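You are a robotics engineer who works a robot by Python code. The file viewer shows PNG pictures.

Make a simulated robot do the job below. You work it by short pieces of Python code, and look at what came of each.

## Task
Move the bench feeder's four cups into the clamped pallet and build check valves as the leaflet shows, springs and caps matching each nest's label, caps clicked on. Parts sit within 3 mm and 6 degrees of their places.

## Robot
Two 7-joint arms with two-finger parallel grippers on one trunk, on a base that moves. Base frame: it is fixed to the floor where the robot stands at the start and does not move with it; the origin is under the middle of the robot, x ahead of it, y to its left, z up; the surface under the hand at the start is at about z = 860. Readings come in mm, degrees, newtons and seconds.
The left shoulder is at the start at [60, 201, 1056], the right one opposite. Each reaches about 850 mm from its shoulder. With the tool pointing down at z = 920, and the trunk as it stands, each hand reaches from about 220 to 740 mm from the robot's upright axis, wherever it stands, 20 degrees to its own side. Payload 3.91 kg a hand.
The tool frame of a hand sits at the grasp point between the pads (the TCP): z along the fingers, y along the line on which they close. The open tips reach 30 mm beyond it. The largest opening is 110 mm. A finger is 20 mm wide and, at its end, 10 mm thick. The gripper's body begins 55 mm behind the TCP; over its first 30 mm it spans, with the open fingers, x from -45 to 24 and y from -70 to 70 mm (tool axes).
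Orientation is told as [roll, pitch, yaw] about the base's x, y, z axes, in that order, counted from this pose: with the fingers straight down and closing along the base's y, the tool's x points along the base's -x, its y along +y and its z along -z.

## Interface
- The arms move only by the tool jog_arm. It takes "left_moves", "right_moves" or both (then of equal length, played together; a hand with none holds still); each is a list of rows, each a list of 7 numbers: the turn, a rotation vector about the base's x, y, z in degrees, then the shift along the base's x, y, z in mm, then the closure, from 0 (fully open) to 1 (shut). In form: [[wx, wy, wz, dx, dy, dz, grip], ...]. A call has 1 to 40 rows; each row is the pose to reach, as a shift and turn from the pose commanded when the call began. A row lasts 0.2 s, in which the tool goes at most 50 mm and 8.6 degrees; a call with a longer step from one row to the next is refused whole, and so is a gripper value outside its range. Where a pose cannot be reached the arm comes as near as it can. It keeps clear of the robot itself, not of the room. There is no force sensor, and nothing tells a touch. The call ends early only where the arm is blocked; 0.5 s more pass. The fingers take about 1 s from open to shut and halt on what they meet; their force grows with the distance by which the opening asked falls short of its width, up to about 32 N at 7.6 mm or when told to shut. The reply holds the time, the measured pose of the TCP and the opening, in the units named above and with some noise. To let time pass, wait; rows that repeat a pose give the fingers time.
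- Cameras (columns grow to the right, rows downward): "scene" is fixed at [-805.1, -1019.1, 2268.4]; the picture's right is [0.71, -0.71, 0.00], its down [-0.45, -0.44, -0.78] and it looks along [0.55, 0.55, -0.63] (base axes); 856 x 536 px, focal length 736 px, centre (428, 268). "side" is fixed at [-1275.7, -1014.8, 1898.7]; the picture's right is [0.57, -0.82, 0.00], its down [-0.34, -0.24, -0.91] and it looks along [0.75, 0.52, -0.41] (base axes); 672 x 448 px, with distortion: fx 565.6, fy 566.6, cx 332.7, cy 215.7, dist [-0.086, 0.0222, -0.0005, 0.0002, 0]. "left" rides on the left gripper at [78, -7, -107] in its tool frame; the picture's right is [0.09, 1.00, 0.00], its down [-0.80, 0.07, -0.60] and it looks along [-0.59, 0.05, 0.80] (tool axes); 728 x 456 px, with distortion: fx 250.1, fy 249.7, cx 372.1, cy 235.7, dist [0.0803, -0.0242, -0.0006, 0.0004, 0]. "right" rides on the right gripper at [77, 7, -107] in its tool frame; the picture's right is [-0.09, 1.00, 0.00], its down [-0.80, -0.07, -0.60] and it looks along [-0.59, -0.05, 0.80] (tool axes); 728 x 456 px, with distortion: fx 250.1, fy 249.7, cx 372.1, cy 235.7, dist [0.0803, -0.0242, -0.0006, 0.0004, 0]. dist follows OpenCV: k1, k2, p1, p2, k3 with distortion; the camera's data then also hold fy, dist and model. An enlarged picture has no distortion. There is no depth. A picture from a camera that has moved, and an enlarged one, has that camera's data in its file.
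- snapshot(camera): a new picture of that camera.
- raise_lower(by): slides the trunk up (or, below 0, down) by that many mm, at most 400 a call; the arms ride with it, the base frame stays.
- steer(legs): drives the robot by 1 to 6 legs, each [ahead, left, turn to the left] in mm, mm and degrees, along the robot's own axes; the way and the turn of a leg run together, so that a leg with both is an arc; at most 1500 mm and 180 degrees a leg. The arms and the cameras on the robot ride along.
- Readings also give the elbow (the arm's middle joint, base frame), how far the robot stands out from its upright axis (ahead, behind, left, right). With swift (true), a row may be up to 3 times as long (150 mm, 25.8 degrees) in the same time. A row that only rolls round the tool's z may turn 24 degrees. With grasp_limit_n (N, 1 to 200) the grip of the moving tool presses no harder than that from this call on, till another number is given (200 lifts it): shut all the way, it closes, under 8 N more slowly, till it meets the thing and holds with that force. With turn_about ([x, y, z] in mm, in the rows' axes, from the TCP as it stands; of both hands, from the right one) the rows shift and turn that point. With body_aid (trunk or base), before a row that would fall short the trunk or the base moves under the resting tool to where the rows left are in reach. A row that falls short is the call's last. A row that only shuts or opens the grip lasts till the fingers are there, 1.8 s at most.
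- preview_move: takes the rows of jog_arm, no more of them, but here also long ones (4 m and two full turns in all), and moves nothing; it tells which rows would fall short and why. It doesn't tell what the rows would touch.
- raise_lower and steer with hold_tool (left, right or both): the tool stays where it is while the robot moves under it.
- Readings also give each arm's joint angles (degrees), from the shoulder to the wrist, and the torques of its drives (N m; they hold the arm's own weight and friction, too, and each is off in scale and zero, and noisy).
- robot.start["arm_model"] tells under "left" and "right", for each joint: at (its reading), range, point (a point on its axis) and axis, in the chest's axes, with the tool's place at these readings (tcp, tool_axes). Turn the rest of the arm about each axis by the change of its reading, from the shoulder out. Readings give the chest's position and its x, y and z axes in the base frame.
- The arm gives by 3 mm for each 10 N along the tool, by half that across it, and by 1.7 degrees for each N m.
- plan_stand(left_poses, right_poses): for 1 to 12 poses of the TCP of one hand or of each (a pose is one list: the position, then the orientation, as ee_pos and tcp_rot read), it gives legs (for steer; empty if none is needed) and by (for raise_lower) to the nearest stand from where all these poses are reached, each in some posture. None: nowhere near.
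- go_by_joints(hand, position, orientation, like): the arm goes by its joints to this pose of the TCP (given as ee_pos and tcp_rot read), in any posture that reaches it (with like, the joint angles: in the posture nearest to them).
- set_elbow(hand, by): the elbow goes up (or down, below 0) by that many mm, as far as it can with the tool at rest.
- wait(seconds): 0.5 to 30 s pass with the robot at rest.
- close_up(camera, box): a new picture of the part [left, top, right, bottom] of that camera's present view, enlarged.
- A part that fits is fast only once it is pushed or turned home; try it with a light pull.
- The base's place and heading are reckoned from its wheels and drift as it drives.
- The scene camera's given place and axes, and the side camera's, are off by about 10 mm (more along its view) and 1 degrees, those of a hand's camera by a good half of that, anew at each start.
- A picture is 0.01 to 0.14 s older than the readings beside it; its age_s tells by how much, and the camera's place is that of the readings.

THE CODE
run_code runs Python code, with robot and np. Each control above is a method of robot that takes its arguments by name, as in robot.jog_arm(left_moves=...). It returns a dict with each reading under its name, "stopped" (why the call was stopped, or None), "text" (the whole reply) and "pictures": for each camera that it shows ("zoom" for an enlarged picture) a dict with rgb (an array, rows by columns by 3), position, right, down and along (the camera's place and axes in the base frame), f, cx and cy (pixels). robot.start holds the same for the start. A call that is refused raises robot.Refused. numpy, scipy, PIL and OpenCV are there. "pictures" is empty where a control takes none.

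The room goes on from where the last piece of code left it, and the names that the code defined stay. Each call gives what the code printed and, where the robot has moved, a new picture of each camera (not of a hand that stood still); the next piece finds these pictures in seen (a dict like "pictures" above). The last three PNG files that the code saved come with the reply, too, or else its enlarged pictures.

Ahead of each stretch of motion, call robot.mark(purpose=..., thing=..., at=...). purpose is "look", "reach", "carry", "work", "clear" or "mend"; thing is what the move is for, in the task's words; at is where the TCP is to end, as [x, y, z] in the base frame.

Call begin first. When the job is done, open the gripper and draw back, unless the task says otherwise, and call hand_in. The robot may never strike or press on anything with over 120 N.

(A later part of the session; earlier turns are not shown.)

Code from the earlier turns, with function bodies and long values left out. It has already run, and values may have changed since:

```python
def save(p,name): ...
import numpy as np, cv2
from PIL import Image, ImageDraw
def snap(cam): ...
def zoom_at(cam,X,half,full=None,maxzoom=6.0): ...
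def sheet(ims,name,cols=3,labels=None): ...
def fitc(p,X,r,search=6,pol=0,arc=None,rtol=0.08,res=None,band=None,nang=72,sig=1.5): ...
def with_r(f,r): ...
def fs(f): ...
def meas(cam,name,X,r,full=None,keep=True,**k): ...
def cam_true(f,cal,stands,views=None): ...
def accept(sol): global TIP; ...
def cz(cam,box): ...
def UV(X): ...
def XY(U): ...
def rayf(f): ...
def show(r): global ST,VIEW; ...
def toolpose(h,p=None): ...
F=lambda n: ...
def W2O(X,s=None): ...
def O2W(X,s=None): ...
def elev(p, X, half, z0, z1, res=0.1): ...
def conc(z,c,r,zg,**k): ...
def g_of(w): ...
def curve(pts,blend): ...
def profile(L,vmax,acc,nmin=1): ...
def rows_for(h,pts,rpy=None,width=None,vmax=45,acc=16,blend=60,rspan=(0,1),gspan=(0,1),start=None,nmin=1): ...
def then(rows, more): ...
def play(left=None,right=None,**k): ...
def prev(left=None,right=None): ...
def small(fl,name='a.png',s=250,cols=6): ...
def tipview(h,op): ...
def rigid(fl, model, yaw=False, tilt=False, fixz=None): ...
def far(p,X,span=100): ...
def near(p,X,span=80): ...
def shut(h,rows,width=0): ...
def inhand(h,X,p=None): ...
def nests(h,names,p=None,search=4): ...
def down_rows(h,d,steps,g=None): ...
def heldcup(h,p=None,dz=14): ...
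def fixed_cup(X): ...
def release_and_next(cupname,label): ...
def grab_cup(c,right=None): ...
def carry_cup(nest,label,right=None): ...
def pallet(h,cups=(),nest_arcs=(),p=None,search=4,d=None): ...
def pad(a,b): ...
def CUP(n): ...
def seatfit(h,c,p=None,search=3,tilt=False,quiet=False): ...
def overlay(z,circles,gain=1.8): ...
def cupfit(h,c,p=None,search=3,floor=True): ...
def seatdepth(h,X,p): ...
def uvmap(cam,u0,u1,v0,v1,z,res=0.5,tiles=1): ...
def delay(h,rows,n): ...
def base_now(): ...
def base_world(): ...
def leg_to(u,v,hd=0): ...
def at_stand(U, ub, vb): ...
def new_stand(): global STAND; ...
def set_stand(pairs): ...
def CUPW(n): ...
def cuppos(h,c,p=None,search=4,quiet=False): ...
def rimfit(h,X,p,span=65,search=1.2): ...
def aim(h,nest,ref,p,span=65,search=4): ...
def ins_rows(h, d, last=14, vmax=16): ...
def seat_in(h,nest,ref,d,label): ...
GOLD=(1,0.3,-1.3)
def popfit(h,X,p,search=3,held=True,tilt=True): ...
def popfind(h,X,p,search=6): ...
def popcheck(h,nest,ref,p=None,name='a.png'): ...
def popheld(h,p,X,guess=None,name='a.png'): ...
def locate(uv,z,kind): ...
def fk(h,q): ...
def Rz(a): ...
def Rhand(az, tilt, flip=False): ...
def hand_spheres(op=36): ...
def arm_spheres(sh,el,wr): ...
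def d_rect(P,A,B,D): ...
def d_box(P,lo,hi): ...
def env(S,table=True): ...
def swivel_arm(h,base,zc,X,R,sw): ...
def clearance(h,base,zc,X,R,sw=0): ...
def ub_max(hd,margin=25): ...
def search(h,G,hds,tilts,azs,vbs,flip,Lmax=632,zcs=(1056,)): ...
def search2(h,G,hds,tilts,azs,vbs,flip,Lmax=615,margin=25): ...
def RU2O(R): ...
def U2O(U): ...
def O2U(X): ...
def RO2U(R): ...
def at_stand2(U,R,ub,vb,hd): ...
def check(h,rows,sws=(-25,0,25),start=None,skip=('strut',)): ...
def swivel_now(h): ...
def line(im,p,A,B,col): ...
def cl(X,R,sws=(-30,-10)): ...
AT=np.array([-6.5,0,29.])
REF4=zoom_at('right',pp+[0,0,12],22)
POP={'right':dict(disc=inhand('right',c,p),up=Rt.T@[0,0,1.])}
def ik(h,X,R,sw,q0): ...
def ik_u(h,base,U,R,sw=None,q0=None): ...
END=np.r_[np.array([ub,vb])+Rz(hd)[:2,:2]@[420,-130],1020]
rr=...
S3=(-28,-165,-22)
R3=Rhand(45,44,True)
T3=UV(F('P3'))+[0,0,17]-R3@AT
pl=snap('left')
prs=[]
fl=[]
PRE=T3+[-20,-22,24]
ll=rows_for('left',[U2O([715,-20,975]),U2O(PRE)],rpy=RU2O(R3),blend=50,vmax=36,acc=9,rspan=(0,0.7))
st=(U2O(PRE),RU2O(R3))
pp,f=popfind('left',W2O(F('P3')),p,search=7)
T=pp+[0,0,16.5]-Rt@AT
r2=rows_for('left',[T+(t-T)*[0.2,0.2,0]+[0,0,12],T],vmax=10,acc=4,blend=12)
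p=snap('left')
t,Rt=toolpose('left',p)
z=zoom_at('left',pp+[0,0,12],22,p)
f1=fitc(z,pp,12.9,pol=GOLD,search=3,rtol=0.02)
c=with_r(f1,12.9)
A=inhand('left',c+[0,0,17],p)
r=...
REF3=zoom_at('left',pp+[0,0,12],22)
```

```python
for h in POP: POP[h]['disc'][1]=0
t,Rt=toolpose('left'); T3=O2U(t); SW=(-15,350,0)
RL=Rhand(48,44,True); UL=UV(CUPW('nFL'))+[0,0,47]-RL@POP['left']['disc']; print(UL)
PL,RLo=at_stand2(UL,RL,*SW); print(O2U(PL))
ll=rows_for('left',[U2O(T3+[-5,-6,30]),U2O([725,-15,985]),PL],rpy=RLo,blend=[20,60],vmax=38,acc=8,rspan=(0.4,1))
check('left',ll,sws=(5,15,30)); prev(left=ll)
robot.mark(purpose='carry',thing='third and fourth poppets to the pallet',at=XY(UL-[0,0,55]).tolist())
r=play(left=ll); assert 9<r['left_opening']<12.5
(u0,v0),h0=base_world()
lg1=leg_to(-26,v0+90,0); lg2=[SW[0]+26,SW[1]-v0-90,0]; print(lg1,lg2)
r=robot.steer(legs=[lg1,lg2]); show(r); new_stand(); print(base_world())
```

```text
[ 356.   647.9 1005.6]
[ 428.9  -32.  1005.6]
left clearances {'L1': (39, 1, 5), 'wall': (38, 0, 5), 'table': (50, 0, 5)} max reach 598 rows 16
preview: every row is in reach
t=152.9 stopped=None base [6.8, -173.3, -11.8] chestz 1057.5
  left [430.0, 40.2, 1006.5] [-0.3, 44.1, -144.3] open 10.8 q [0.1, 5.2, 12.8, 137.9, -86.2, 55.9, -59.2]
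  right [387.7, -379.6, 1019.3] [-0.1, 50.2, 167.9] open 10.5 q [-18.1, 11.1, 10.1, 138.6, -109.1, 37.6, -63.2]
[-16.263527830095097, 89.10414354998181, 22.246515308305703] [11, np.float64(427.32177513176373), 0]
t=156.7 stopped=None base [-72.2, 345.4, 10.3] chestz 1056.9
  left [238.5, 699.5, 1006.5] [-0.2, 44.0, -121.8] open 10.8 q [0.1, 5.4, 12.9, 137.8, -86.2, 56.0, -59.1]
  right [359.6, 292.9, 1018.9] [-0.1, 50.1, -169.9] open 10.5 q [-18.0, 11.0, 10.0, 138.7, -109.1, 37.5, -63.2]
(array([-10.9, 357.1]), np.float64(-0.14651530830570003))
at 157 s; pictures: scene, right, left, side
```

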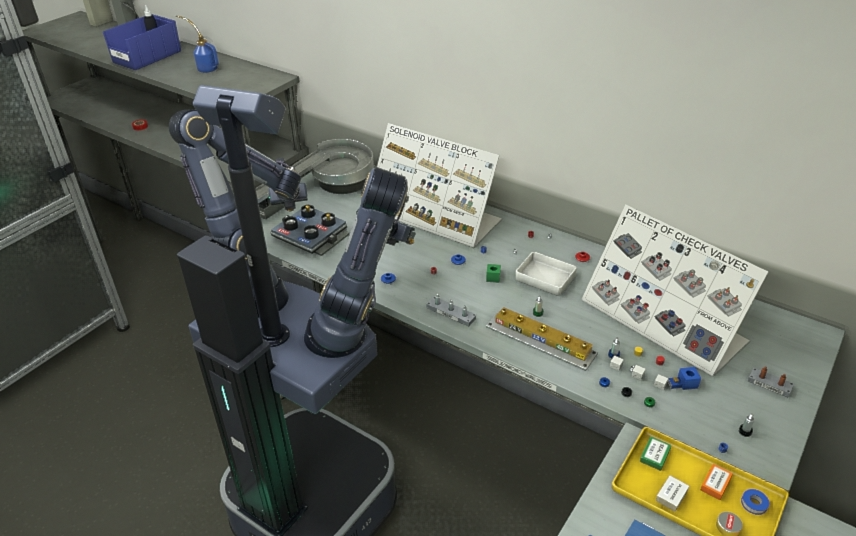

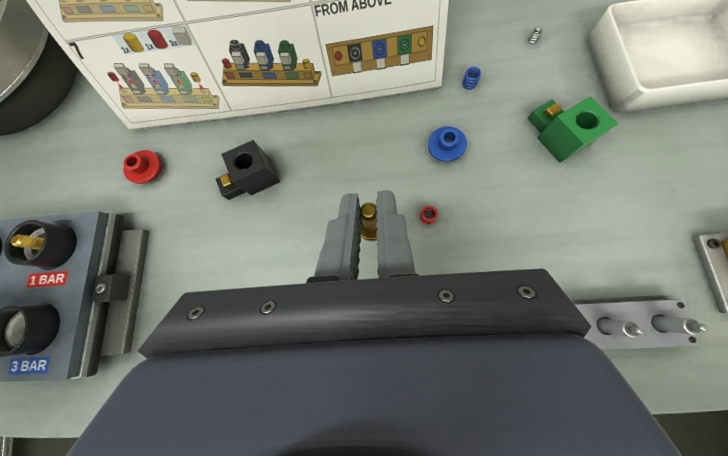

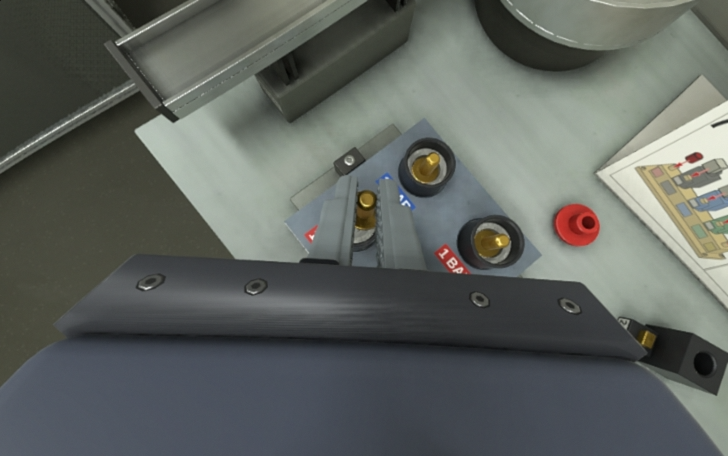

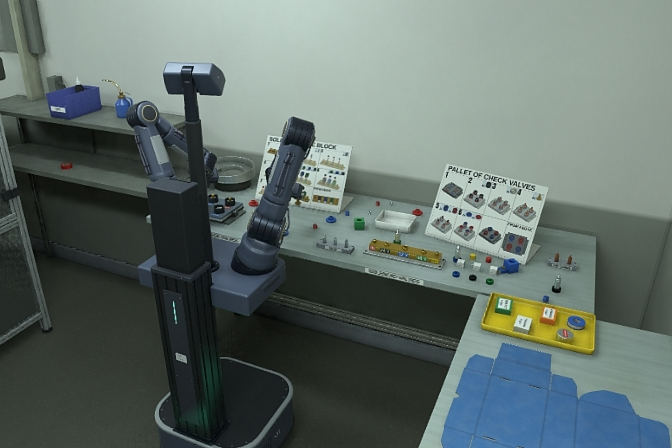

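```python
src16=r'''
def cups_rigid(h,names,p,search=8):
    fl=[];m=[];d=np.zeros(3)
    for k,n in enumerate(names):
        X,f=cuppos(h,CUP(n)+d,p,search=search if k==0 else 3); d=X-CUP(n); fl+=f; m.append((CUP(n)+[0,0,.9],22.88))
    T,v,sd=rigid(fl,m,yaw=False,tilt=0.1); print('cups fit',np.round(v,2).tolist(),np.round(sd[:3],2).tolist()); return T,fl
def pop_tilted(h,p):
    t,Rt=toolpose(h,p); D=t+Rt@POP[h]['disc']; z=zoom_at(h,D+[0,0,12],22,p); az=np.degrees(np.arctan2(Rt[1,2],Rt[0,2]))
    f2=fitc(z,D+[0,0,26.5],3.9,pol=GOLD,search=2,rtol=0.06); f2['name']='top'
    f1=fitc(z,D,12.9,pol=0,search=1.5,rtol=0.0,arc=(az+160,az+200),nang=180,band=0.4); f1['name']='disc'
    print('top',np.round(f2['C']-D,2).tolist(),'r',round(f2['r'],2),'disc',np.round(f1['C']-D,2).tolist())
    return D,z,[f2,f1]
'''
exec(src16)
p=snap('left'); t,Rt=toolpose('left',p)
T,fl=cups_rigid('left',['nBL','nBR'],p,search=12); X=T(CUP('nFL')); set_stand([(T(CUP(n)),CUPW(n)) for n in('nBL','nBR')])
D,z,f2=pop_tilted('left',p); print('d',X-D)
z2=zoom_at('left',X+[0,0,20],32,p)
im=overlay(z2,[(D,12.9,(255,0,255)),(D+[0,0,24.3],5.9,(0,255,0)),(X+[0,0,.9],22.88,(255,255,0)),(X-[0,0,12.3],13.6,(255,0,0))],1.3)
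Image.fromarray(im).save('b.png'); small(fl+f2)
```

```text
cup [322.96, 734.51, 916.59] rms 0.06 n 55
cup [340.61, 647.29, 916.23] rms 0.04 n 65
cups fit [-3.07, 8.64, 1.28, -1.06, 0.4, 0.0] [0.08, 0.04, 0.15]
stand 8 [-2.61, -2.96, 0.35] res [-0.0, -0.0, 0.0, 0.0, -0.0] base uv (array([ -9.4, 348.1]), np.float64(-0.14730175692208825))
top [0.44, 0.66, 26.5] r 4.01 disc [1.01, 0.8, 0.0]
d [ -4.9   5.9 -46.9]
at 157 s; pictures: b.png, a.png
```

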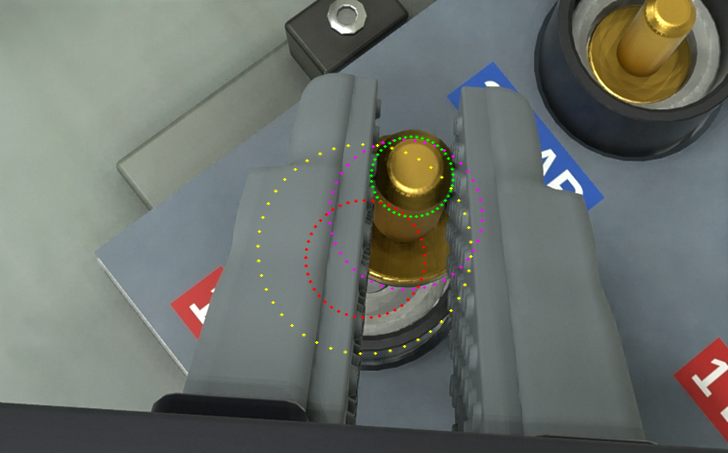

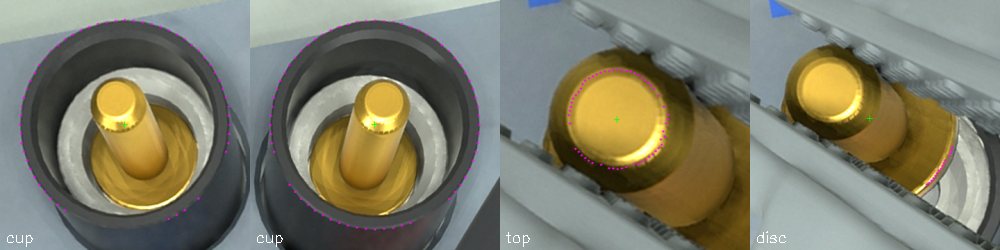

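```python
def cups_mean(h,names,target,p,search=4):
    ds=[];fl=[]
    for n in names:
        X,f=cuppos(h,CUP(n),p,search=search); ds.append(X-CUP(n)); fl+=f
    print('offsets',np.round(ds,2).tolist()); return CUP(target)+np.mean(ds,0),fl
X,fl=cups_mean('left',['nBL','nBR'],'nFL',p)
POP['left']['disc']=inhand('left',D+[0.6,0.7,0],p)
D=t+Rt@POP['left']['disc']; d=X+[0,0,-6+5]-D; print(d)
r=play(left=ins_rows('left',d,last=8))
p=snap('left'); t,Rt=toolpose('left',p)
X,fl=cups_mean('left',['nBL','nBR'],'nFL',p); D,z,f2=pop_tilted('left',p); print('d',X-D)
z2=zoom_at('left',X+[0,0,5],30,p)
Image.fromarray(overlay(z2,[(D,12.9,(255,0,255)),(D+[0,0,24.3],5.9,(0,255,0)),(X+[0,0,.9],22.88,(255,255,0)),(X-[0,0,12.3],13.6,(255,0,0))],1.5)).save('b.png')
```

```text
cup [323.05, 734.58, 916.44] rms 0.04 n 55
cup [340.61, 647.29, 916.21] rms 0.04 n 65
offsets [[0.1, 0.13, -0.01], [1.46, -0.59, -0.22]]
[ -4.8   5.  -49.4]
t=158.5 stopped=None base [-72.2, 345.3, 10.3] chestz 1056.6
  left [234.0, 705.1, 957.2] [-0.4, 44.1, -121.8] open 10.8 q [2.5, 14.5, 9.9, 141.5, -100.5, 55.0, -43.9]
  right [359.9, 293.4, 1019.3] [0.0, 50.1, -169.8] open 10.5 q [-18.1, 11.1, 10.1, 138.6, -109.1, 37.6, -63.2]
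cup [323.14, 733.24, 918.17] rms 0.05 n 60
cup [340.37, 645.94, 918.39] rms 0.05 n 64
offsets [[0.2, -1.2, 1.72], [1.21, -1.94, 1.96]]
top [0.19, -0.2, 26.5] r 4.05 disc [-0.42, -0.2, 0.0]
d [-0.4 -1.   1.2]
at 159 s; pictures: scene, left, side, b.png
```

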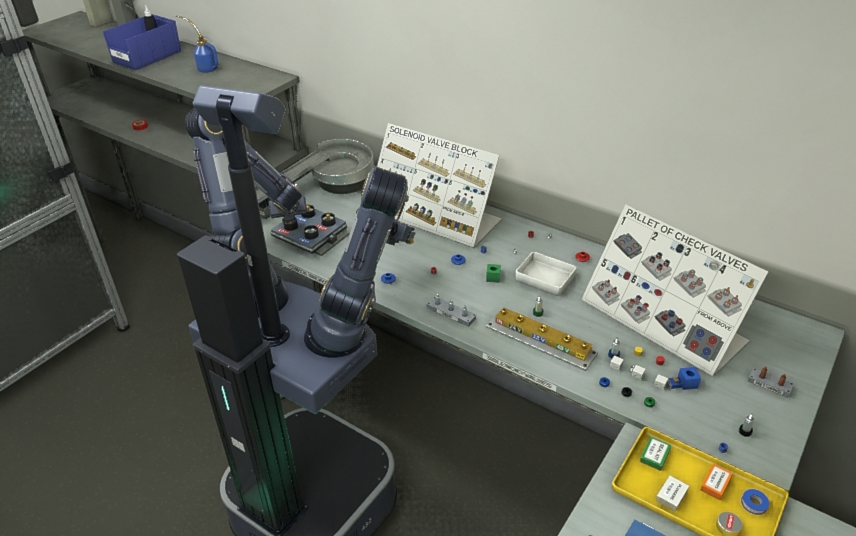

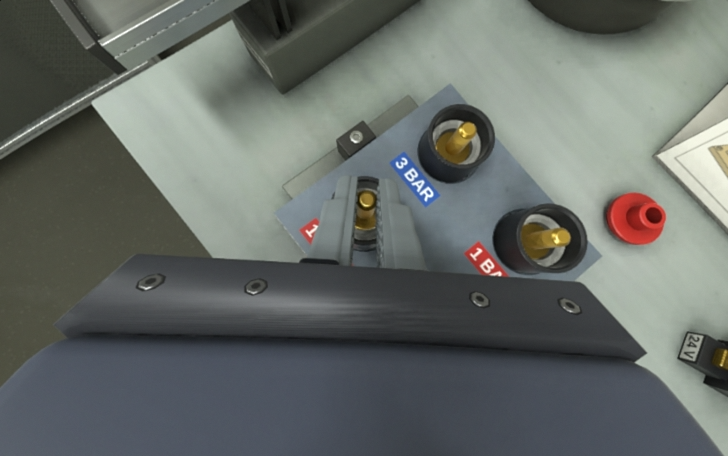

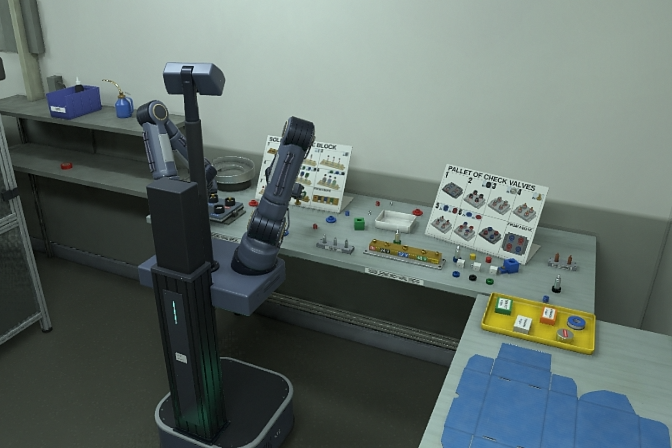

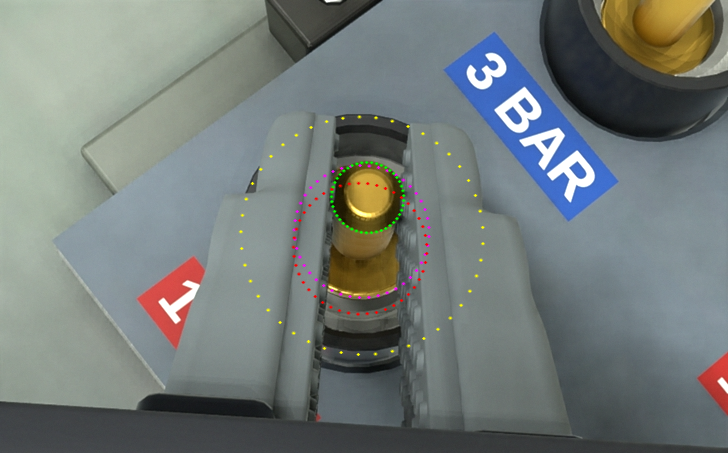

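```python
r=play(left=down_rows('left',np.array([0,-0.4,-10.2]),[(0.6,0.2),(1,0.5),(1,0.8),(1,1)]))
p=snap('left'); t,Rt=toolpose('left',p)
X,fl=cups_mean('left',['nBL','nBR'],'nFL',p); D,z,f2=pop_tilted('left',p); print('d',X-D)
assert (X-D)[2]>10
robot.mark(purpose='clear',thing='fourth poppet in its seat',at=(t+[0,0,40]).tolist())
r=play(left=[[0,0,0,0,0,0,g_of(20)]])
p=snap('left'); X,fl=cups_mean('left',['nBL','nBR'],'nFL',p)
z2=zoom_at('left',X,28,p); D=X+[0.4,0.6,-17.3]
Image.fromarray(overlay(z2,[(D,12.9,(255,0,255)),(D+[0,0,24.3],5.9,(0,255,0)),(X+[0.4,0.6,.9],22.88,(255,255,0))],1.5)).save('b.png')
```

```text
t=159.8 stopped=None base [-72.2, 345.3, 10.3] chestz 1056.6
  left [233.0, 704.5, 946.4] [-0.3, 44.1, -121.8] open 10.8 q [2.9, 17.0, 9.4, 142.0, -103.5, 55.5, -40.3]
  right [359.6, 293.4, 1019.3] [0.0, 50.1, -169.8] open 10.5 q [-18.1, 11.0, 10.1, 138.7, -109.1, 37.6, -63.2]
cup [323.43, 733.36, 916.5] rms 0.04 n 60
cup [340.54, 646.04, 916.71] rms 0.05 n 64
offsets [[0.49, -1.09, 0.05], [1.38, -1.84, 0.28]]
top [0.08, 0.05, 26.5] r 4.23 disc [-0.57, -0.17, 0.0]
d [-0.2 -0.4 12. ]
t=161.0 stopped=None base [-72.2, 345.3, 10.3] chestz 1056.6
  left [233.2, 704.1, 946.8] [-0.3, 44.1, -121.8] open 19.7 q [2.8, 16.9, 9.4, 141.9, -103.3, 55.5, -40.4]
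  right [359.8, 293.4, 1019.3] [0.0, 50.1, -169.8] open 10.5 q [-18.1, 11.1, 10.1, 138.6, -109.1, 37.6, -63.2]
cup [323.42, 733.38, 916.38] rms 0.06 n 60
cup [340.57, 646.02, 916.53] rms 0.05 n 63
offsets [[0.48, -1.07, -0.07], [1.42, -1.86, 0.1]]
at 161 s; pictures: scene, left, side, b.png
```

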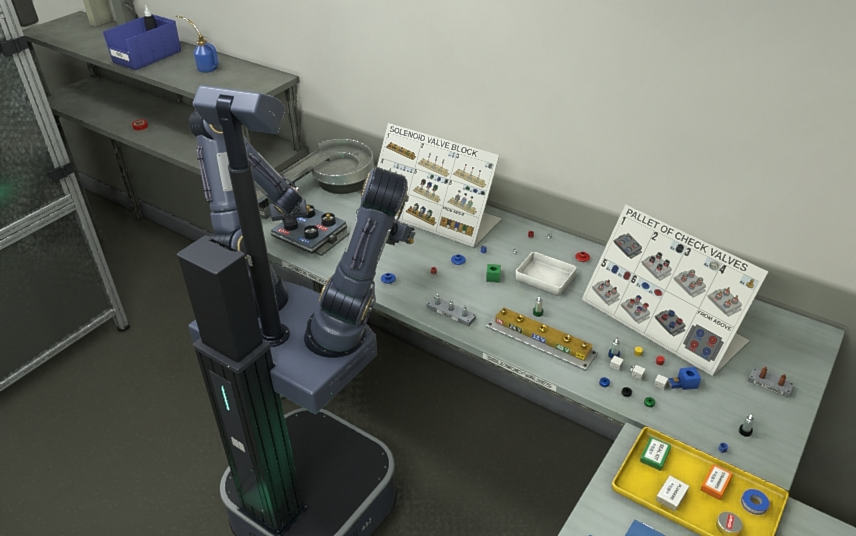

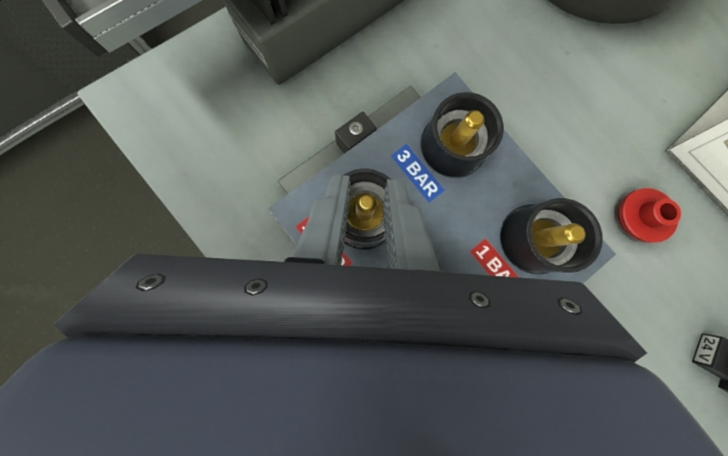

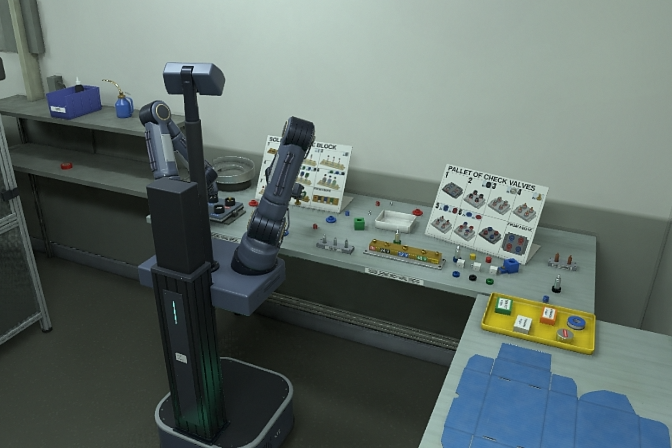

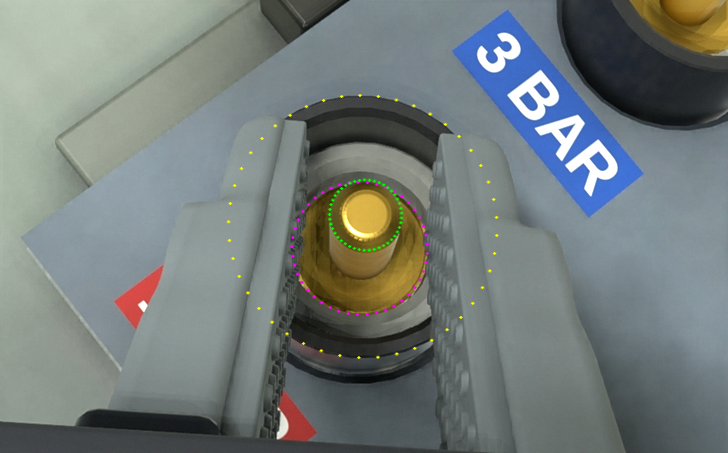

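```python
t,Rt=toolpose('left'); RS2=Rhand(0,28,False)
ll=rows_for('left',[t+[0,0,45],U2O([420,790,1045])],rpy=RU2O(RS2),blend=25,width=44,rspan=(0.15,1),gspan=(0.3,0.8),acc=6,vmax=20)
t,Rt=toolpose('right'); RR=RU2O(Rhand(25,50,True)); H=CUP('nFR')+[0.7,-0.7,22]-RR@POP['right']['disc']
rr=rows_for('right',[[H[0],H[1],t[2]],H],rpy=RR,blend=40,vmax=40,rspan=(0,0.8)); rr=delay('right',rr,max(len(ll)-len(rr)+2,6))
print(len(ll),len(rr)); prev(left=ll,right=rr)
robot.mark(purpose='carry',thing='last poppet to the front-right cup',at=(H-[0,0,33]).tolist())
r=play(left=ll,right=rr)
p=snap('right'); t,Rt=toolpose('right',p)
X,fl=cups_mean('right',['nBL','nBR'],'nFR',p,search=6); D,z,f2=pop_tilted('right',p); print('d',X-D)
z2=zoom_at('right',X+[0,0,15],32,p)
Image.fromarray(overlay(z2,[(D,12.9,(255,0,255)),(D+[0,0,24.3],5.9,(0,255,0)),(X+[0,0,.9],22.88,(255,255,0)),(X-[0,0,12.3],13.6,(255,0,0))],1.5)).save('b.png'); small(fl+f2)
```

```text
26 28
preview: every row is in reach
t=167.8 stopped=None base [-72.2, 345.3, 10.3] chestz 1056.7
  left [268.8, 857.8, 1045.0] [-0.1, -28.1, 10.5] open 43.8 q [25.0, 3.7, -7.2, 103.9, 0.1, 38.3, -37.1]
  right [239.9, 618.5, 980.4] [0.4, 50.2, -144.4] open 10.5 q [-49.0, 51.9, 21.9, 107.8, -102.5, 51.7, -63.0]
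cup [324.58, 733.84, 917.73] rms 0.05 n 65
cup [341.86, 646.55, 917.69] rms 0.06 n 64
offsets [[1.63, -0.61, 1.28], [2.7, -1.33, 1.26]]
top [-0.21, 0.08, 26.5] r 4.25 disc [0.84, 0.8, 0.0]
d [  1.8   1.5 -22.8]
at 168 s; pictures: scene, right, left, side, b.png, a.png
```

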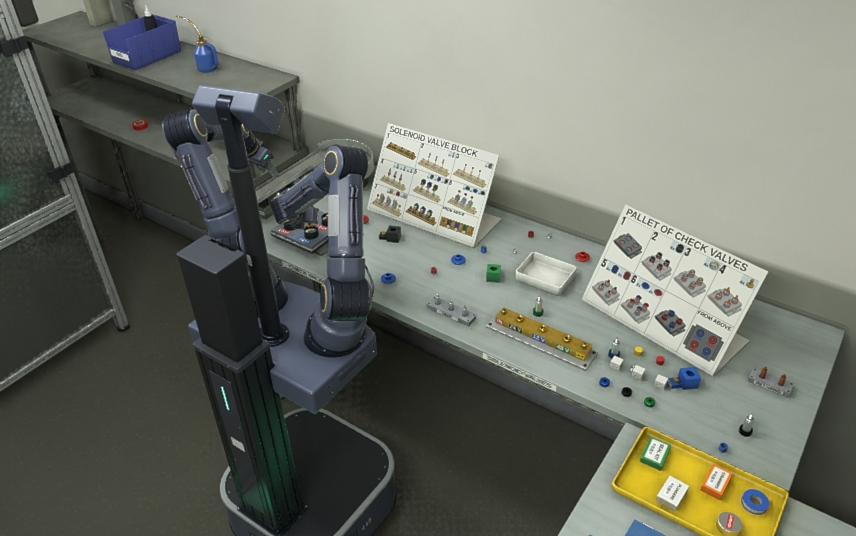

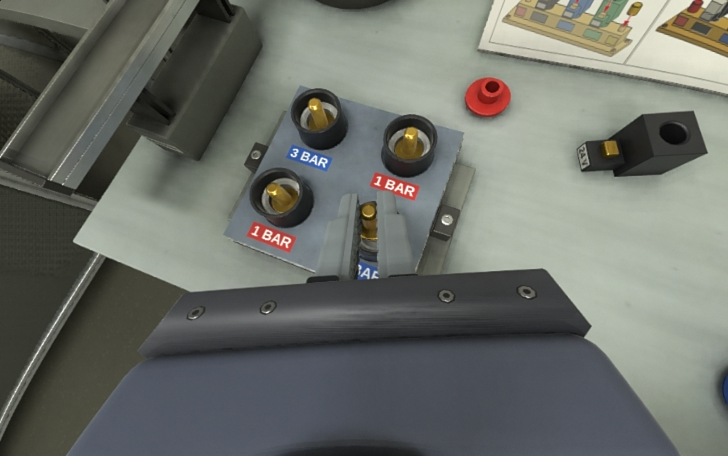

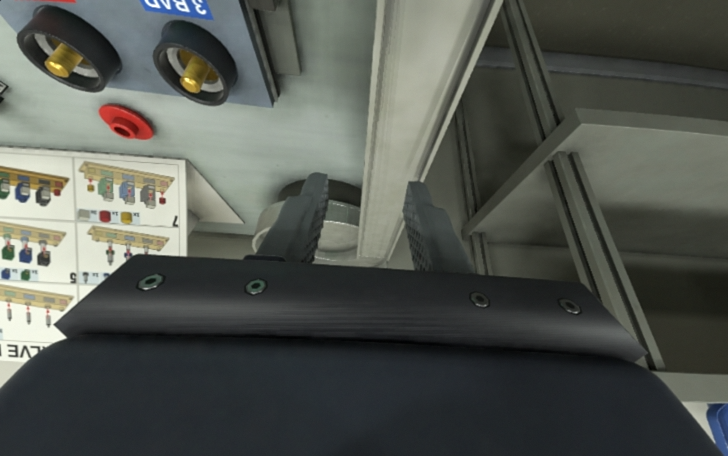

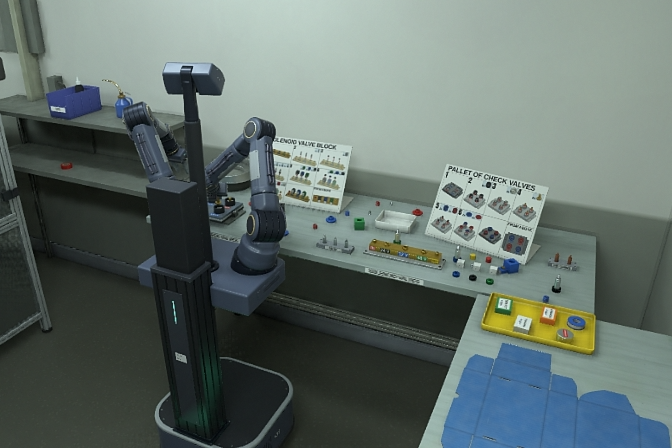

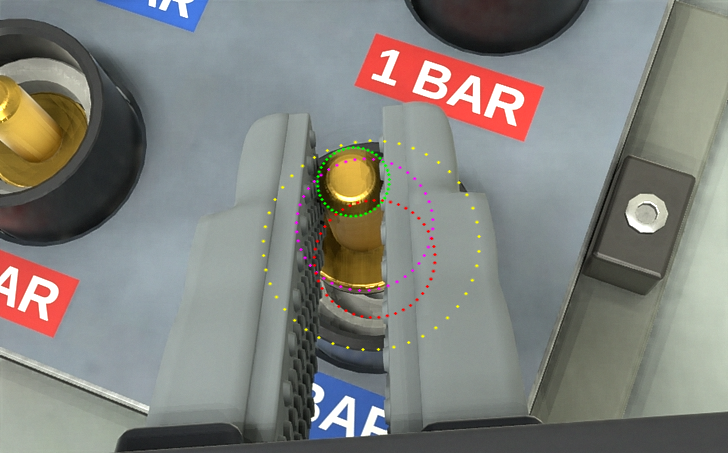

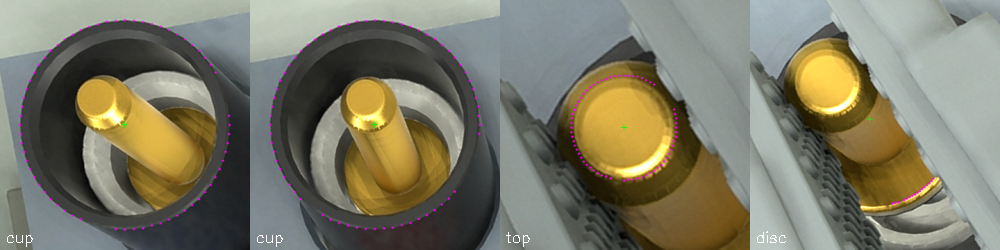

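```python
r=play(right=ins_rows('right',np.array([1.4,1.3,-35.2]),last=16))
p=snap('right'); t,Rt=toolpose('right',p)
X,fl=cups_mean('right',['nBL','nBR'],'nFR',p); D,z,f2=pop_tilted('right',p); print('d',X-D)
assert (X-D)[2]>10
robot.mark(purpose='clear',thing='last poppet in its seat',at=(t+[0,0,40]).tolist())
r=play(right=[[0,0,0,0,0,0,g_of(20)]])
p=snap('right'); X,fl=cups_mean('right',['nBL','nBR'],'nFR',p)
z2=zoom_at('right',X,28,p); D=X+[0,0,-17.3]
Image.fromarray(overlay(z2,[(D,12.9,(255,0,255)),(D+[0,0,24.3],5.9,(0,255,0)),(X+[0,0,.9],22.88,(255,255,0))],1.5)).save('b.png')
```

```text
t=169.7 stopped=None base [-72.2, 345.3, 10.3] chestz 1056.7
  left [268.8, 857.9, 1044.9] [-0.1, -28.1, 10.5] open 43.8 q [25.0, 3.7, -7.2, 103.9, 0.1, 38.3, -37.1]
  right [240.3, 620.4, 945.4] [0.4, 50.2, -144.3] open 10.5 q [-49.2, 56.7, 20.0, 108.1, -108.4, 51.8, -56.7]
cup [324.02, 734.23, 918.42] rms 0.06 n 65
cup [341.51, 646.99, 918.17] rms 0.05 n 60
offsets [[1.07, -0.22, 1.97], [2.36, -0.89, 1.74]]
top [-0.21, 0.08, 26.5] r 4.24 disc [-0.04, 0.3, 0.0]
d [ 0.3 -0.2 12.3]
t=170.6 stopped=None base [-72.2, 345.3, 10.3] chestz 1056.7
  left [268.7, 858.0, 1044.9] [-0.1, -28.1, 10.5] open 43.8 q [25.0, 3.7, -7.2, 103.9, 0.1, 38.3, -37.1]
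  right [240.2, 620.6, 945.9] [0.3, 50.2, -144.4] open 20.6 q [-49.2, 56.6, 20.0, 108.1, -108.4, 51.7, -56.7]
cup [323.99, 734.27, 918.35] rms 0.07 n 65
cup [341.46, 647.01, 918.12] rms 0.05 n 58
offsets [[1.05, -0.18, 1.89], [2.3, -0.87, 1.69]]
at 171 s; pictures: scene, right, side, b.png
```

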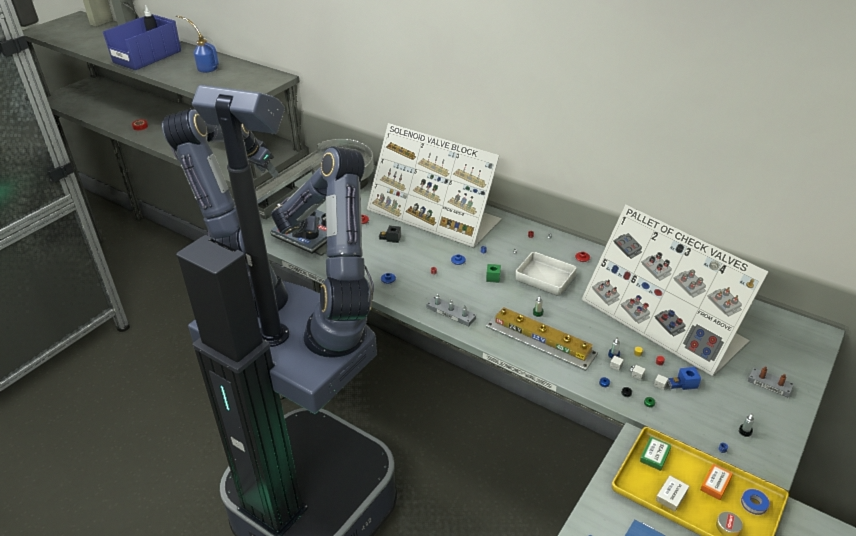

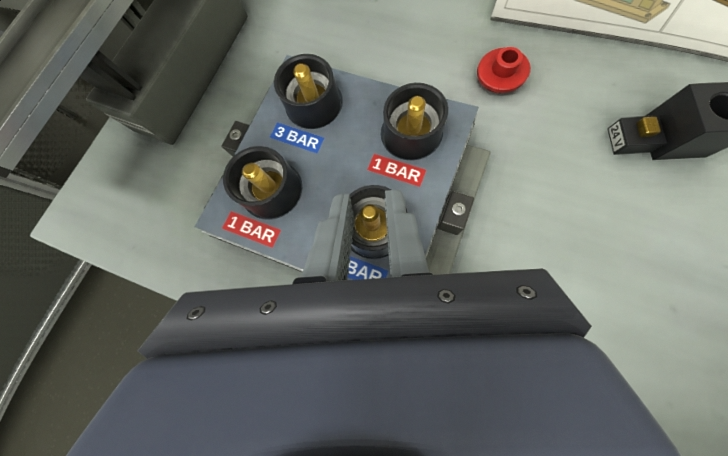

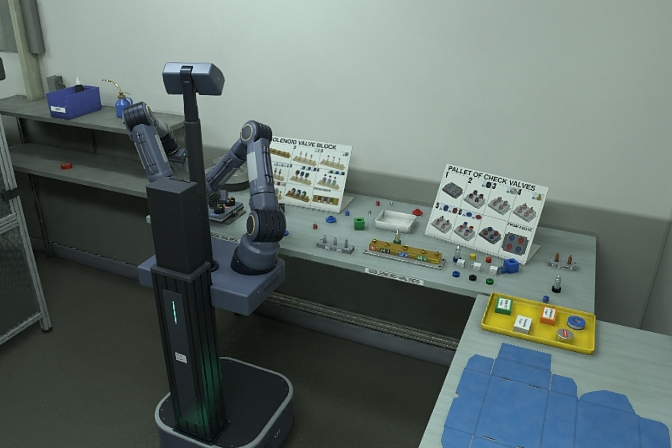

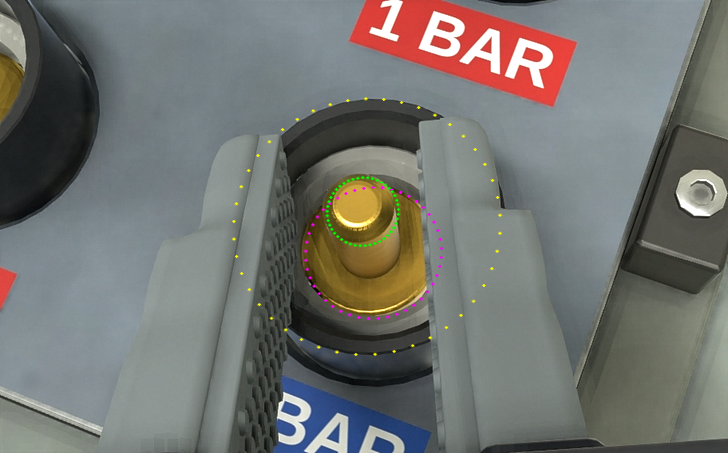

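```python
t,Rt=toolpose('right'); X=W2O(F('rs1')); RV=RU2O(Rhand(45,0))
rr=rows_for('right',[t+[0,0,55],X+[0,0,125],X+[0,0,62]],rpy=RV,blend=[30,45],width=42,rspan=(0.1,0.97),gspan=(0.2,0.6),acc=7)
print(len(rr),np.round(rr[-1],0),np.round(np.array(rr)[:6,3:6],0).tolist()); prev(right=rr); check('right',rr,sws=(-20,))
print(ik_u('right',(*base_world()[0],base_world()[1]),UV(F('rs1'))+[0,0,62],Rhand(45,0)))
robot.mark(purpose='reach',thing='first red spring',at=(X+[0,0,22]).tolist())
r=play(right=rr)
p=snap('right'); t,Rt=toolpose('right',p); z=zoom_at('right',X-[0,0,6],20,p); save(z,'b.png')
RED=(1.3,-0.65,-0.65); BLUE=(-0.9,-0.3,1.2)
f=fitc(z,X-[0,0,1.5],9.7,pol=RED,search=4,rtol=0.08,arc=far(p,X,100)); print(fs(f))
f2=fitc(z,X-[0,0,16],9.7,pol=RED,search=4,rtol=0.08,arc=near(p,X,90)); print(fs(f2))
small([f,f2],s=330)
```

```text
28 [  49.   50. -146.  178. -377.  -10.    1.] [[0.0, 0.0, 3.0], [0.0, 0.0, 9.0], [0.0, 0.0, 19.0], [0.0, -0.0, 32.0], [3.0, -7.0, 47.0], [11.0, -24.0, 55.0]]
preview: every row is in reach
right clearances {} max reach 417 rows 28
([-7, 32, -1, 100, -25, 53, -23], np.float64(0.0), 'elbow', [227, 67, 1332], 'wrist', [457, 160, 1143])
t=176.9 stopped=None base [-72.2, 345.3, 10.3] chestz 1057.0
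  left [268.9, 857.3, 1045.2] [-0.1, -28.1, 10.5] open 43.8 q [25.1, 3.7, -7.2, 103.9, 0.2, 38.4, -37.3]
  right [419.4, 243.5, 936.1] [0.0, -0.3, 55.5] open 41.7 q [1.2, 31.9, 9.3, 101.3, -31.1, 53.6, -18.2]
C=[424.75, 246.1, 874.5] r=9.22 rms=0.06 n=37
C=[424.86, 246.29, 860.0] r=9.24 rms=0.09 n=35
at 177 s; pictures: scene, right, side, b.png, a.png
```

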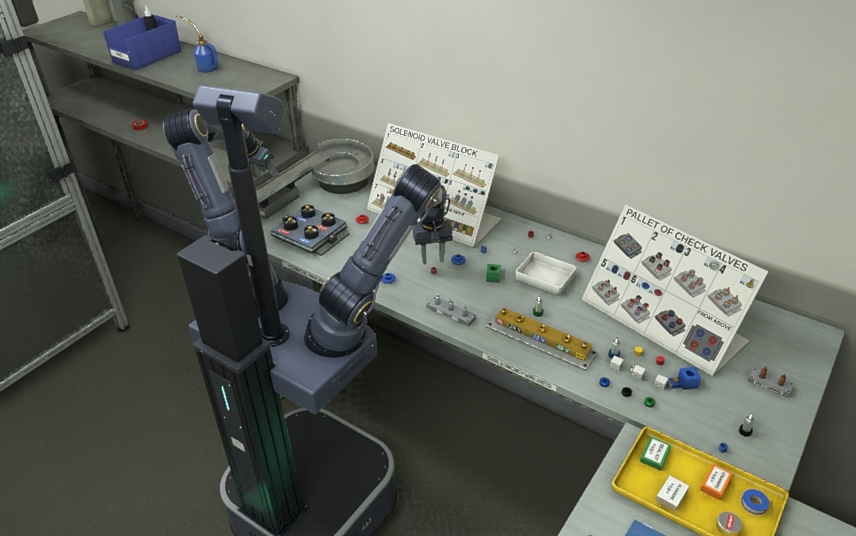

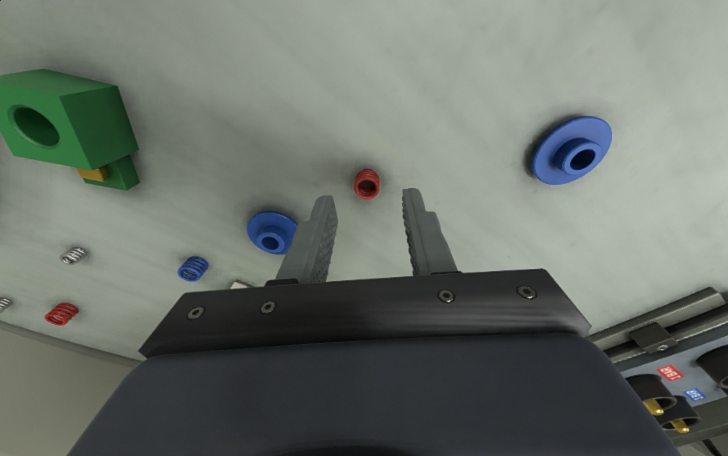

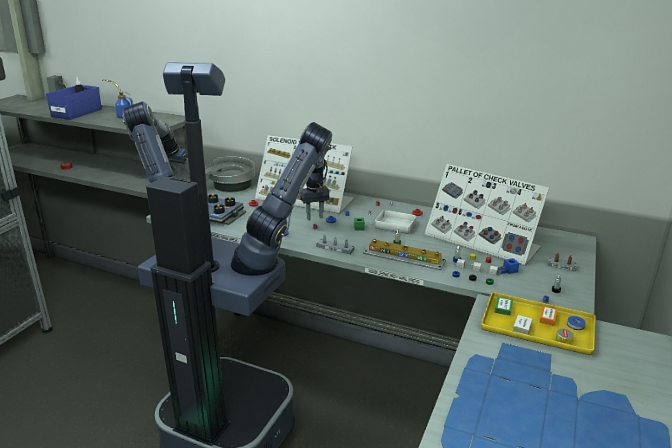

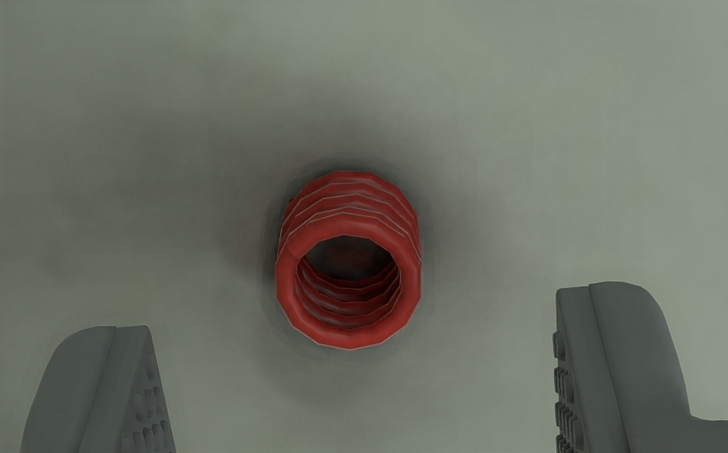

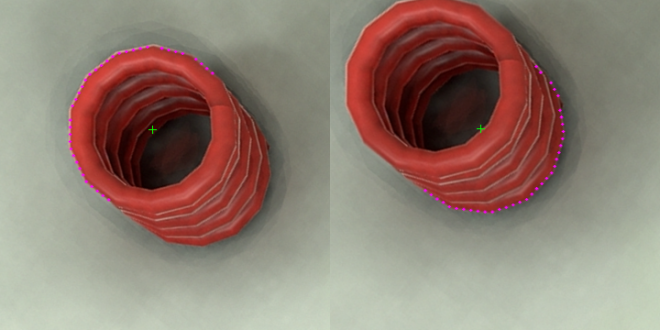

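```python
src17=r'''
def springfit(h,X,p,col,search=4):
    # X: centre of the top coil (1.3 under the top); returns it, for the assumed height
    X=np.array(X,float); z=zoom_at(h,X-[0,0,6],16+search,p)
    f=fitc(z,X,9.23,pol=col,search=search,rtol=0.03,arc=far(p,X,100)); f['name']='top'
    f2=fitc(z,f['C']-[0,0,14.5],9.23,pol=col,search=1.5,rtol=0.03,arc=near(p,X,85)); f2['name']='bottom'
    print('spring top',fs(f),'bottom',fs(f2)); return (f['C']+f2['C']+[0,0,14.5])/2,[f,f2]
'''
exec(src17)
print('tool z',t[2],r['right_ee_pos'][2])
s=(f['C']+f2['C']+[0,0,14.5])/2
r=play(right=shut('right',rows_for('right',[s+[0,0,42],s+[0,0,23]],vmax=14,acc=5,blend=12)))
assert 15<r['right_opening']<20
p=snap('right'); t,Rt=toolpose('right',p); z0=zoom_at('right',t-[0,0,30],20,p)
H=CUP('nBR')+[1.5,-0.8,9+10+39]
rr=rows_for('right',[[t[0],t[1],1000],[H[0],H[1],1000],H],rpy=RU2O(Rhand(15,0)),blend=[60,25],rspan=(0.15,0.85))
prev(right=rr)
robot.mark(purpose='carry',thing='red spring to the back-right poppet',at=(H-[0,0,24]).tolist())
r=play(right=rr)
p=snap('right'); t,Rt=toolpose('right',p); z1=zoom_at('right',t-[0,0,45],26,p)
sheet([z0['rgb'],z1['rgb']],'a.png',2)
```

```text
tool z 936.4489196845337 936.1
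t=179.3 stopped=None base [-72.2, 345.3, 10.3] chestz 1057.0
  left [268.9, 857.3, 1045.2] [-0.1, -28.1, 10.5] open 43.8 q [25.1, 3.7, -7.2, 103.9, 0.3, 38.3, -37.3]
  right [423.7, 244.8, 897.2] [-0.1, -0.1, 55.4] open 18.2 q [1.6, 36.8, 7.4, 101.7, -33.4, 48.3, -16.7]
preview: every row is in reach
t=183.1 stopped=None base [-72.2, 345.3, 10.3] chestz 1056.5
  left [268.8, 857.9, 1044.9] [-0.1, -28.1, 10.5] open 43.8 q [25.1, 3.7, -7.2, 104.0, 0.1, 38.3, -37.1]
  right [340.2, 647.5, 973.6] [-0.1, 0.1, 25.3] open 18.2 q [-44.0, 70.2, 9.7, 47.9, -22.6, 78.8, 41.3]
at 183 s; pictures: scene, right, side, a.png
```

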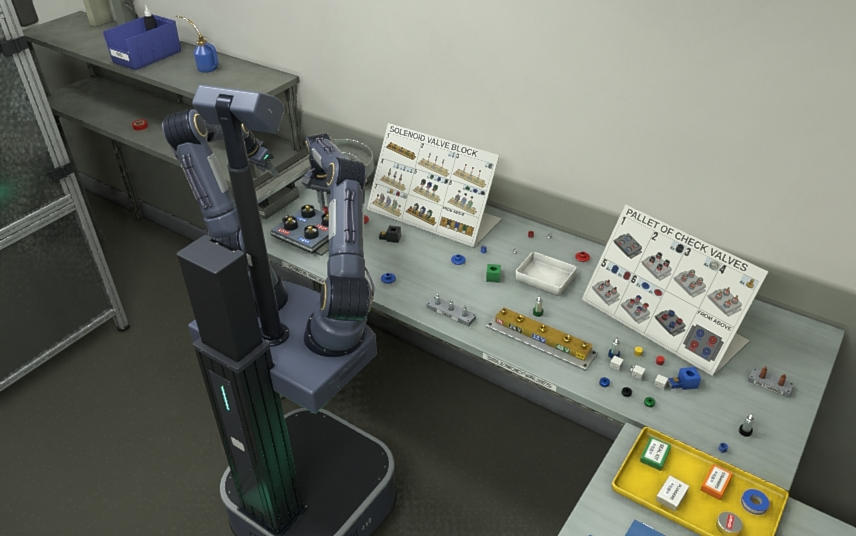

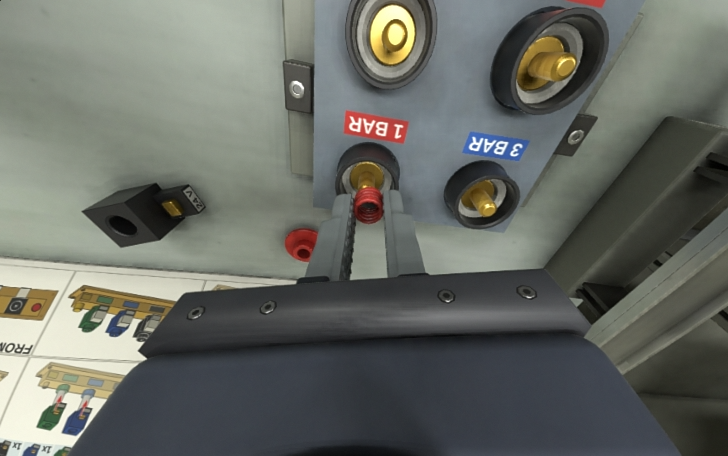

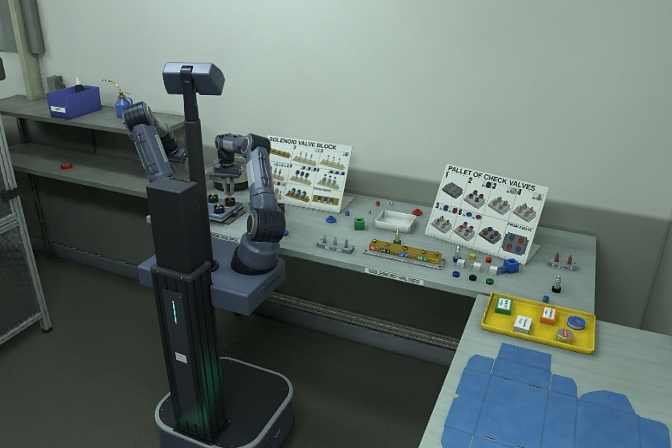

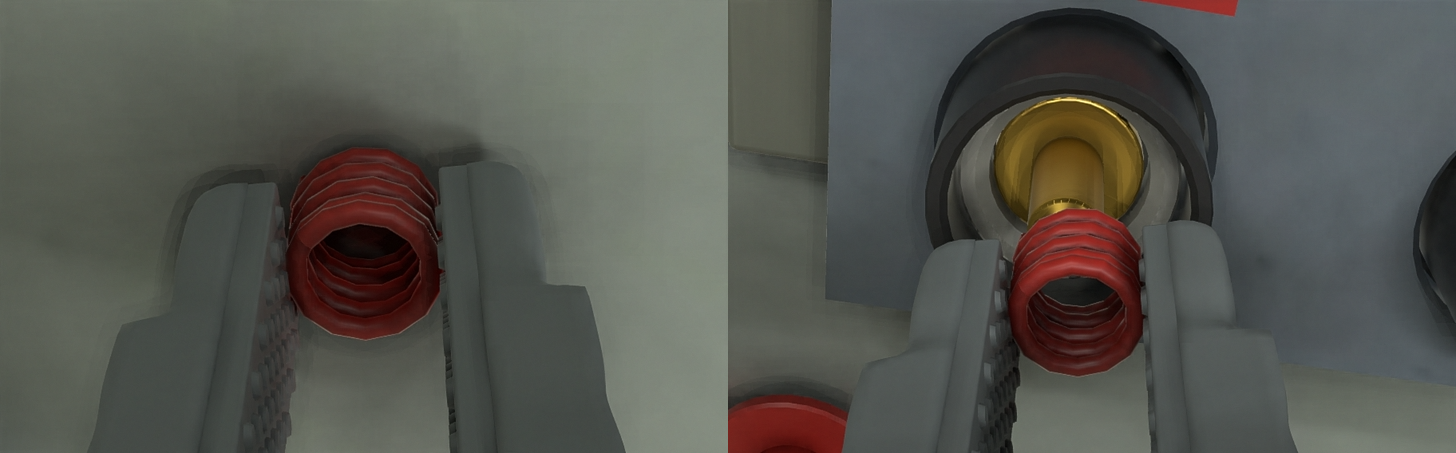

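```python
src18=r'''
def stemfind(h,nest,ref,p,span=100,search=4):
    X,G,fl=aim(h,nest,ref,p,span=span,search=search); z=zoom_at(h,X-[0,0,8],24,p); a=near(p,X,0)[0]
    f=fitc(z,X-[0,0,17.3],12.9,pol=GOLD,search=2,rtol=0.0,arc=[(a-125,a-45),(a+45,a+125)],band=0.5); f['name']='disc'
    print('poppet rel cup',np.round(f['C']-X,2).tolist(),'rms %.2f n %d'%(f['rms'],f['n'])); return np.r_[f['C'][:2],X[2]],X,fl+[f]
def springheld(h,p,col,off=(0,0,23),span=60):
    t,Rt=toolpose(h,p); X=t+Rt@np.array(off,float); z=zoom_at(h,X-[0,0,6],18,p)
    f=fitc(z,X,9.23,pol=col,search=2.5,rtol=0.0,arc=far(p,X,span+10)); f['name']='top'
    f2=fitc(z,f['C']-[0,0,14.5],9.23,pol=col,search=2,rtol=0.0,arc=near(p,X,span)); f2['name']='bottom'
    print('spring top',np.round(f['C']-X,2).tolist(),'bottom',np.round(f2['C']-X,2).tolist(),round(f['rms'],2),round(f2['rms'],2)); return f2['C'],[f,f2]
'''
exec(src18)
RG=(1,-1.3,0.3)
S,X,fl=stemfind('right','nBR','nBL',p); B,f2=springheld('right',p,RG)
d=np.r_[(S-B)[:2],X[2]+0.9+3.6+30-t[2]]; print(d,'spring bottom over stem top',B[2]-1.3-X[2]-9.2)
small(fl+f2)
```

```text
cup [325.55, 733.64, 916.94] rms 0.05 n 59
rim C=[342.72, 646.26, 917.82] r=22.88 rms=0.05 n=25
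target by neighbour [341.76, 647.07, 916.92] diff [0.97, -0.81, 0.0]
poppet rel cup [0.22, -0.41, -17.3] rms 0.04 n 32
spring top [-0.36, -0.24, 0.0] bottom [-0.14, -0.01, -14.5] 0.08 0.03
[  2.   -1.8 -23.6] spring bottom over stem top 10.113192809618841
at 183 s; pictures: a.png
```

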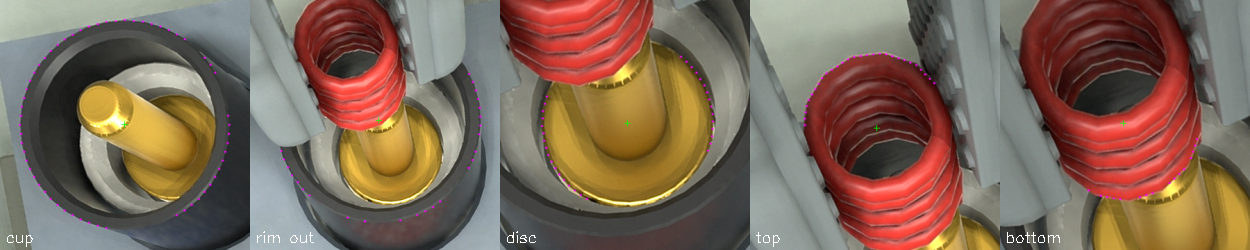

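```python
def spring_in(h,nest,ref,d,label,col,last=16,open_to=30):
    r=play(**{h:ins_rows(h,d,last=last,vmax=10)})
    p=snap(h); t,Rt=toolpose(h,p); X,G,fl=aim(h,nest,ref,p,span=70); e=inhand(h,X,p); print('cup in tool',e)
    z0=zoom_at(h,X+[0,0,3],26,p); save(z0,'a.png')
    assert t[2]-X[2]<TZ+1.5
    robot.mark(purpose='clear',thing=label,at=(t+[0,0,40]).tolist())
    r=play(**{h:[[0,0,0,0,0,0,g_of(open_to)]]})
    p=snap(h); z1=zoom_at(h,X+[0,0,3],26,p); X,G,fl=aim(h,nest,ref,p,span=70)
    im=overlay(z1,[(X+[0,0,-17.3+0.5+15.7],9.23,(0,255,0))],1.3)
    sheet([z0['rgb'],im],'a.png',2)
TZ=34.5
spring_in('right','nBR','nBL',d,'red spring on its poppet',RG)
```

```text
t=184.8 stopped=None base [-72.2, 345.3, 10.3] chestz 1056.5
  left [268.8, 857.9, 1044.9] [-0.1, -28.1, 10.5] open 43.8 q [25.1, 3.7, -7.2, 104.0, 0.1, 38.3, -37.1]
  right [341.6, 645.5, 948.7] [-0.1, 0.1, 25.3] open 18.2 q [-43.2, 71.4, 9.2, 49.9, -22.9, 75.6, 41.4]
cup [324.91, 734.93, 916.71] rms 0.05 n 62
rim C=[342.18, 647.64, 917.59] r=22.88 rms=0.04 n=22
target by neighbour [341.12, 648.36, 916.69] diff [1.06, -0.72, 0.0]
cup in tool [ 0.5  1.1 33.7]
t=185.6 stopped=None base [-72.2, 345.3, 10.3] chestz 1056.5
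  left [268.8, 857.9, 1044.9] [-0.1, -28.1, 10.5] open 43.8 q [25.1, 3.7, -7.2, 104.0, 0.1, 38.3, -37.1]
  right [341.6, 645.3, 949.0] [-0.1, 0.1, 25.3] open 29.7 q [-43.2, 71.4, 9.2, 49.9, -22.9, 75.6, 41.4]
cup [325.06, 734.96, 916.71] rms 0.05 n 63
rim C=[342.28, 647.58, 917.59] r=22.88 rms=0.03 n=19
target by neighbour [341.27, 648.39, 916.69] diff [1.01, -0.81, 0.0]
at 186 s; pictures: scene, right, side, a.png
```

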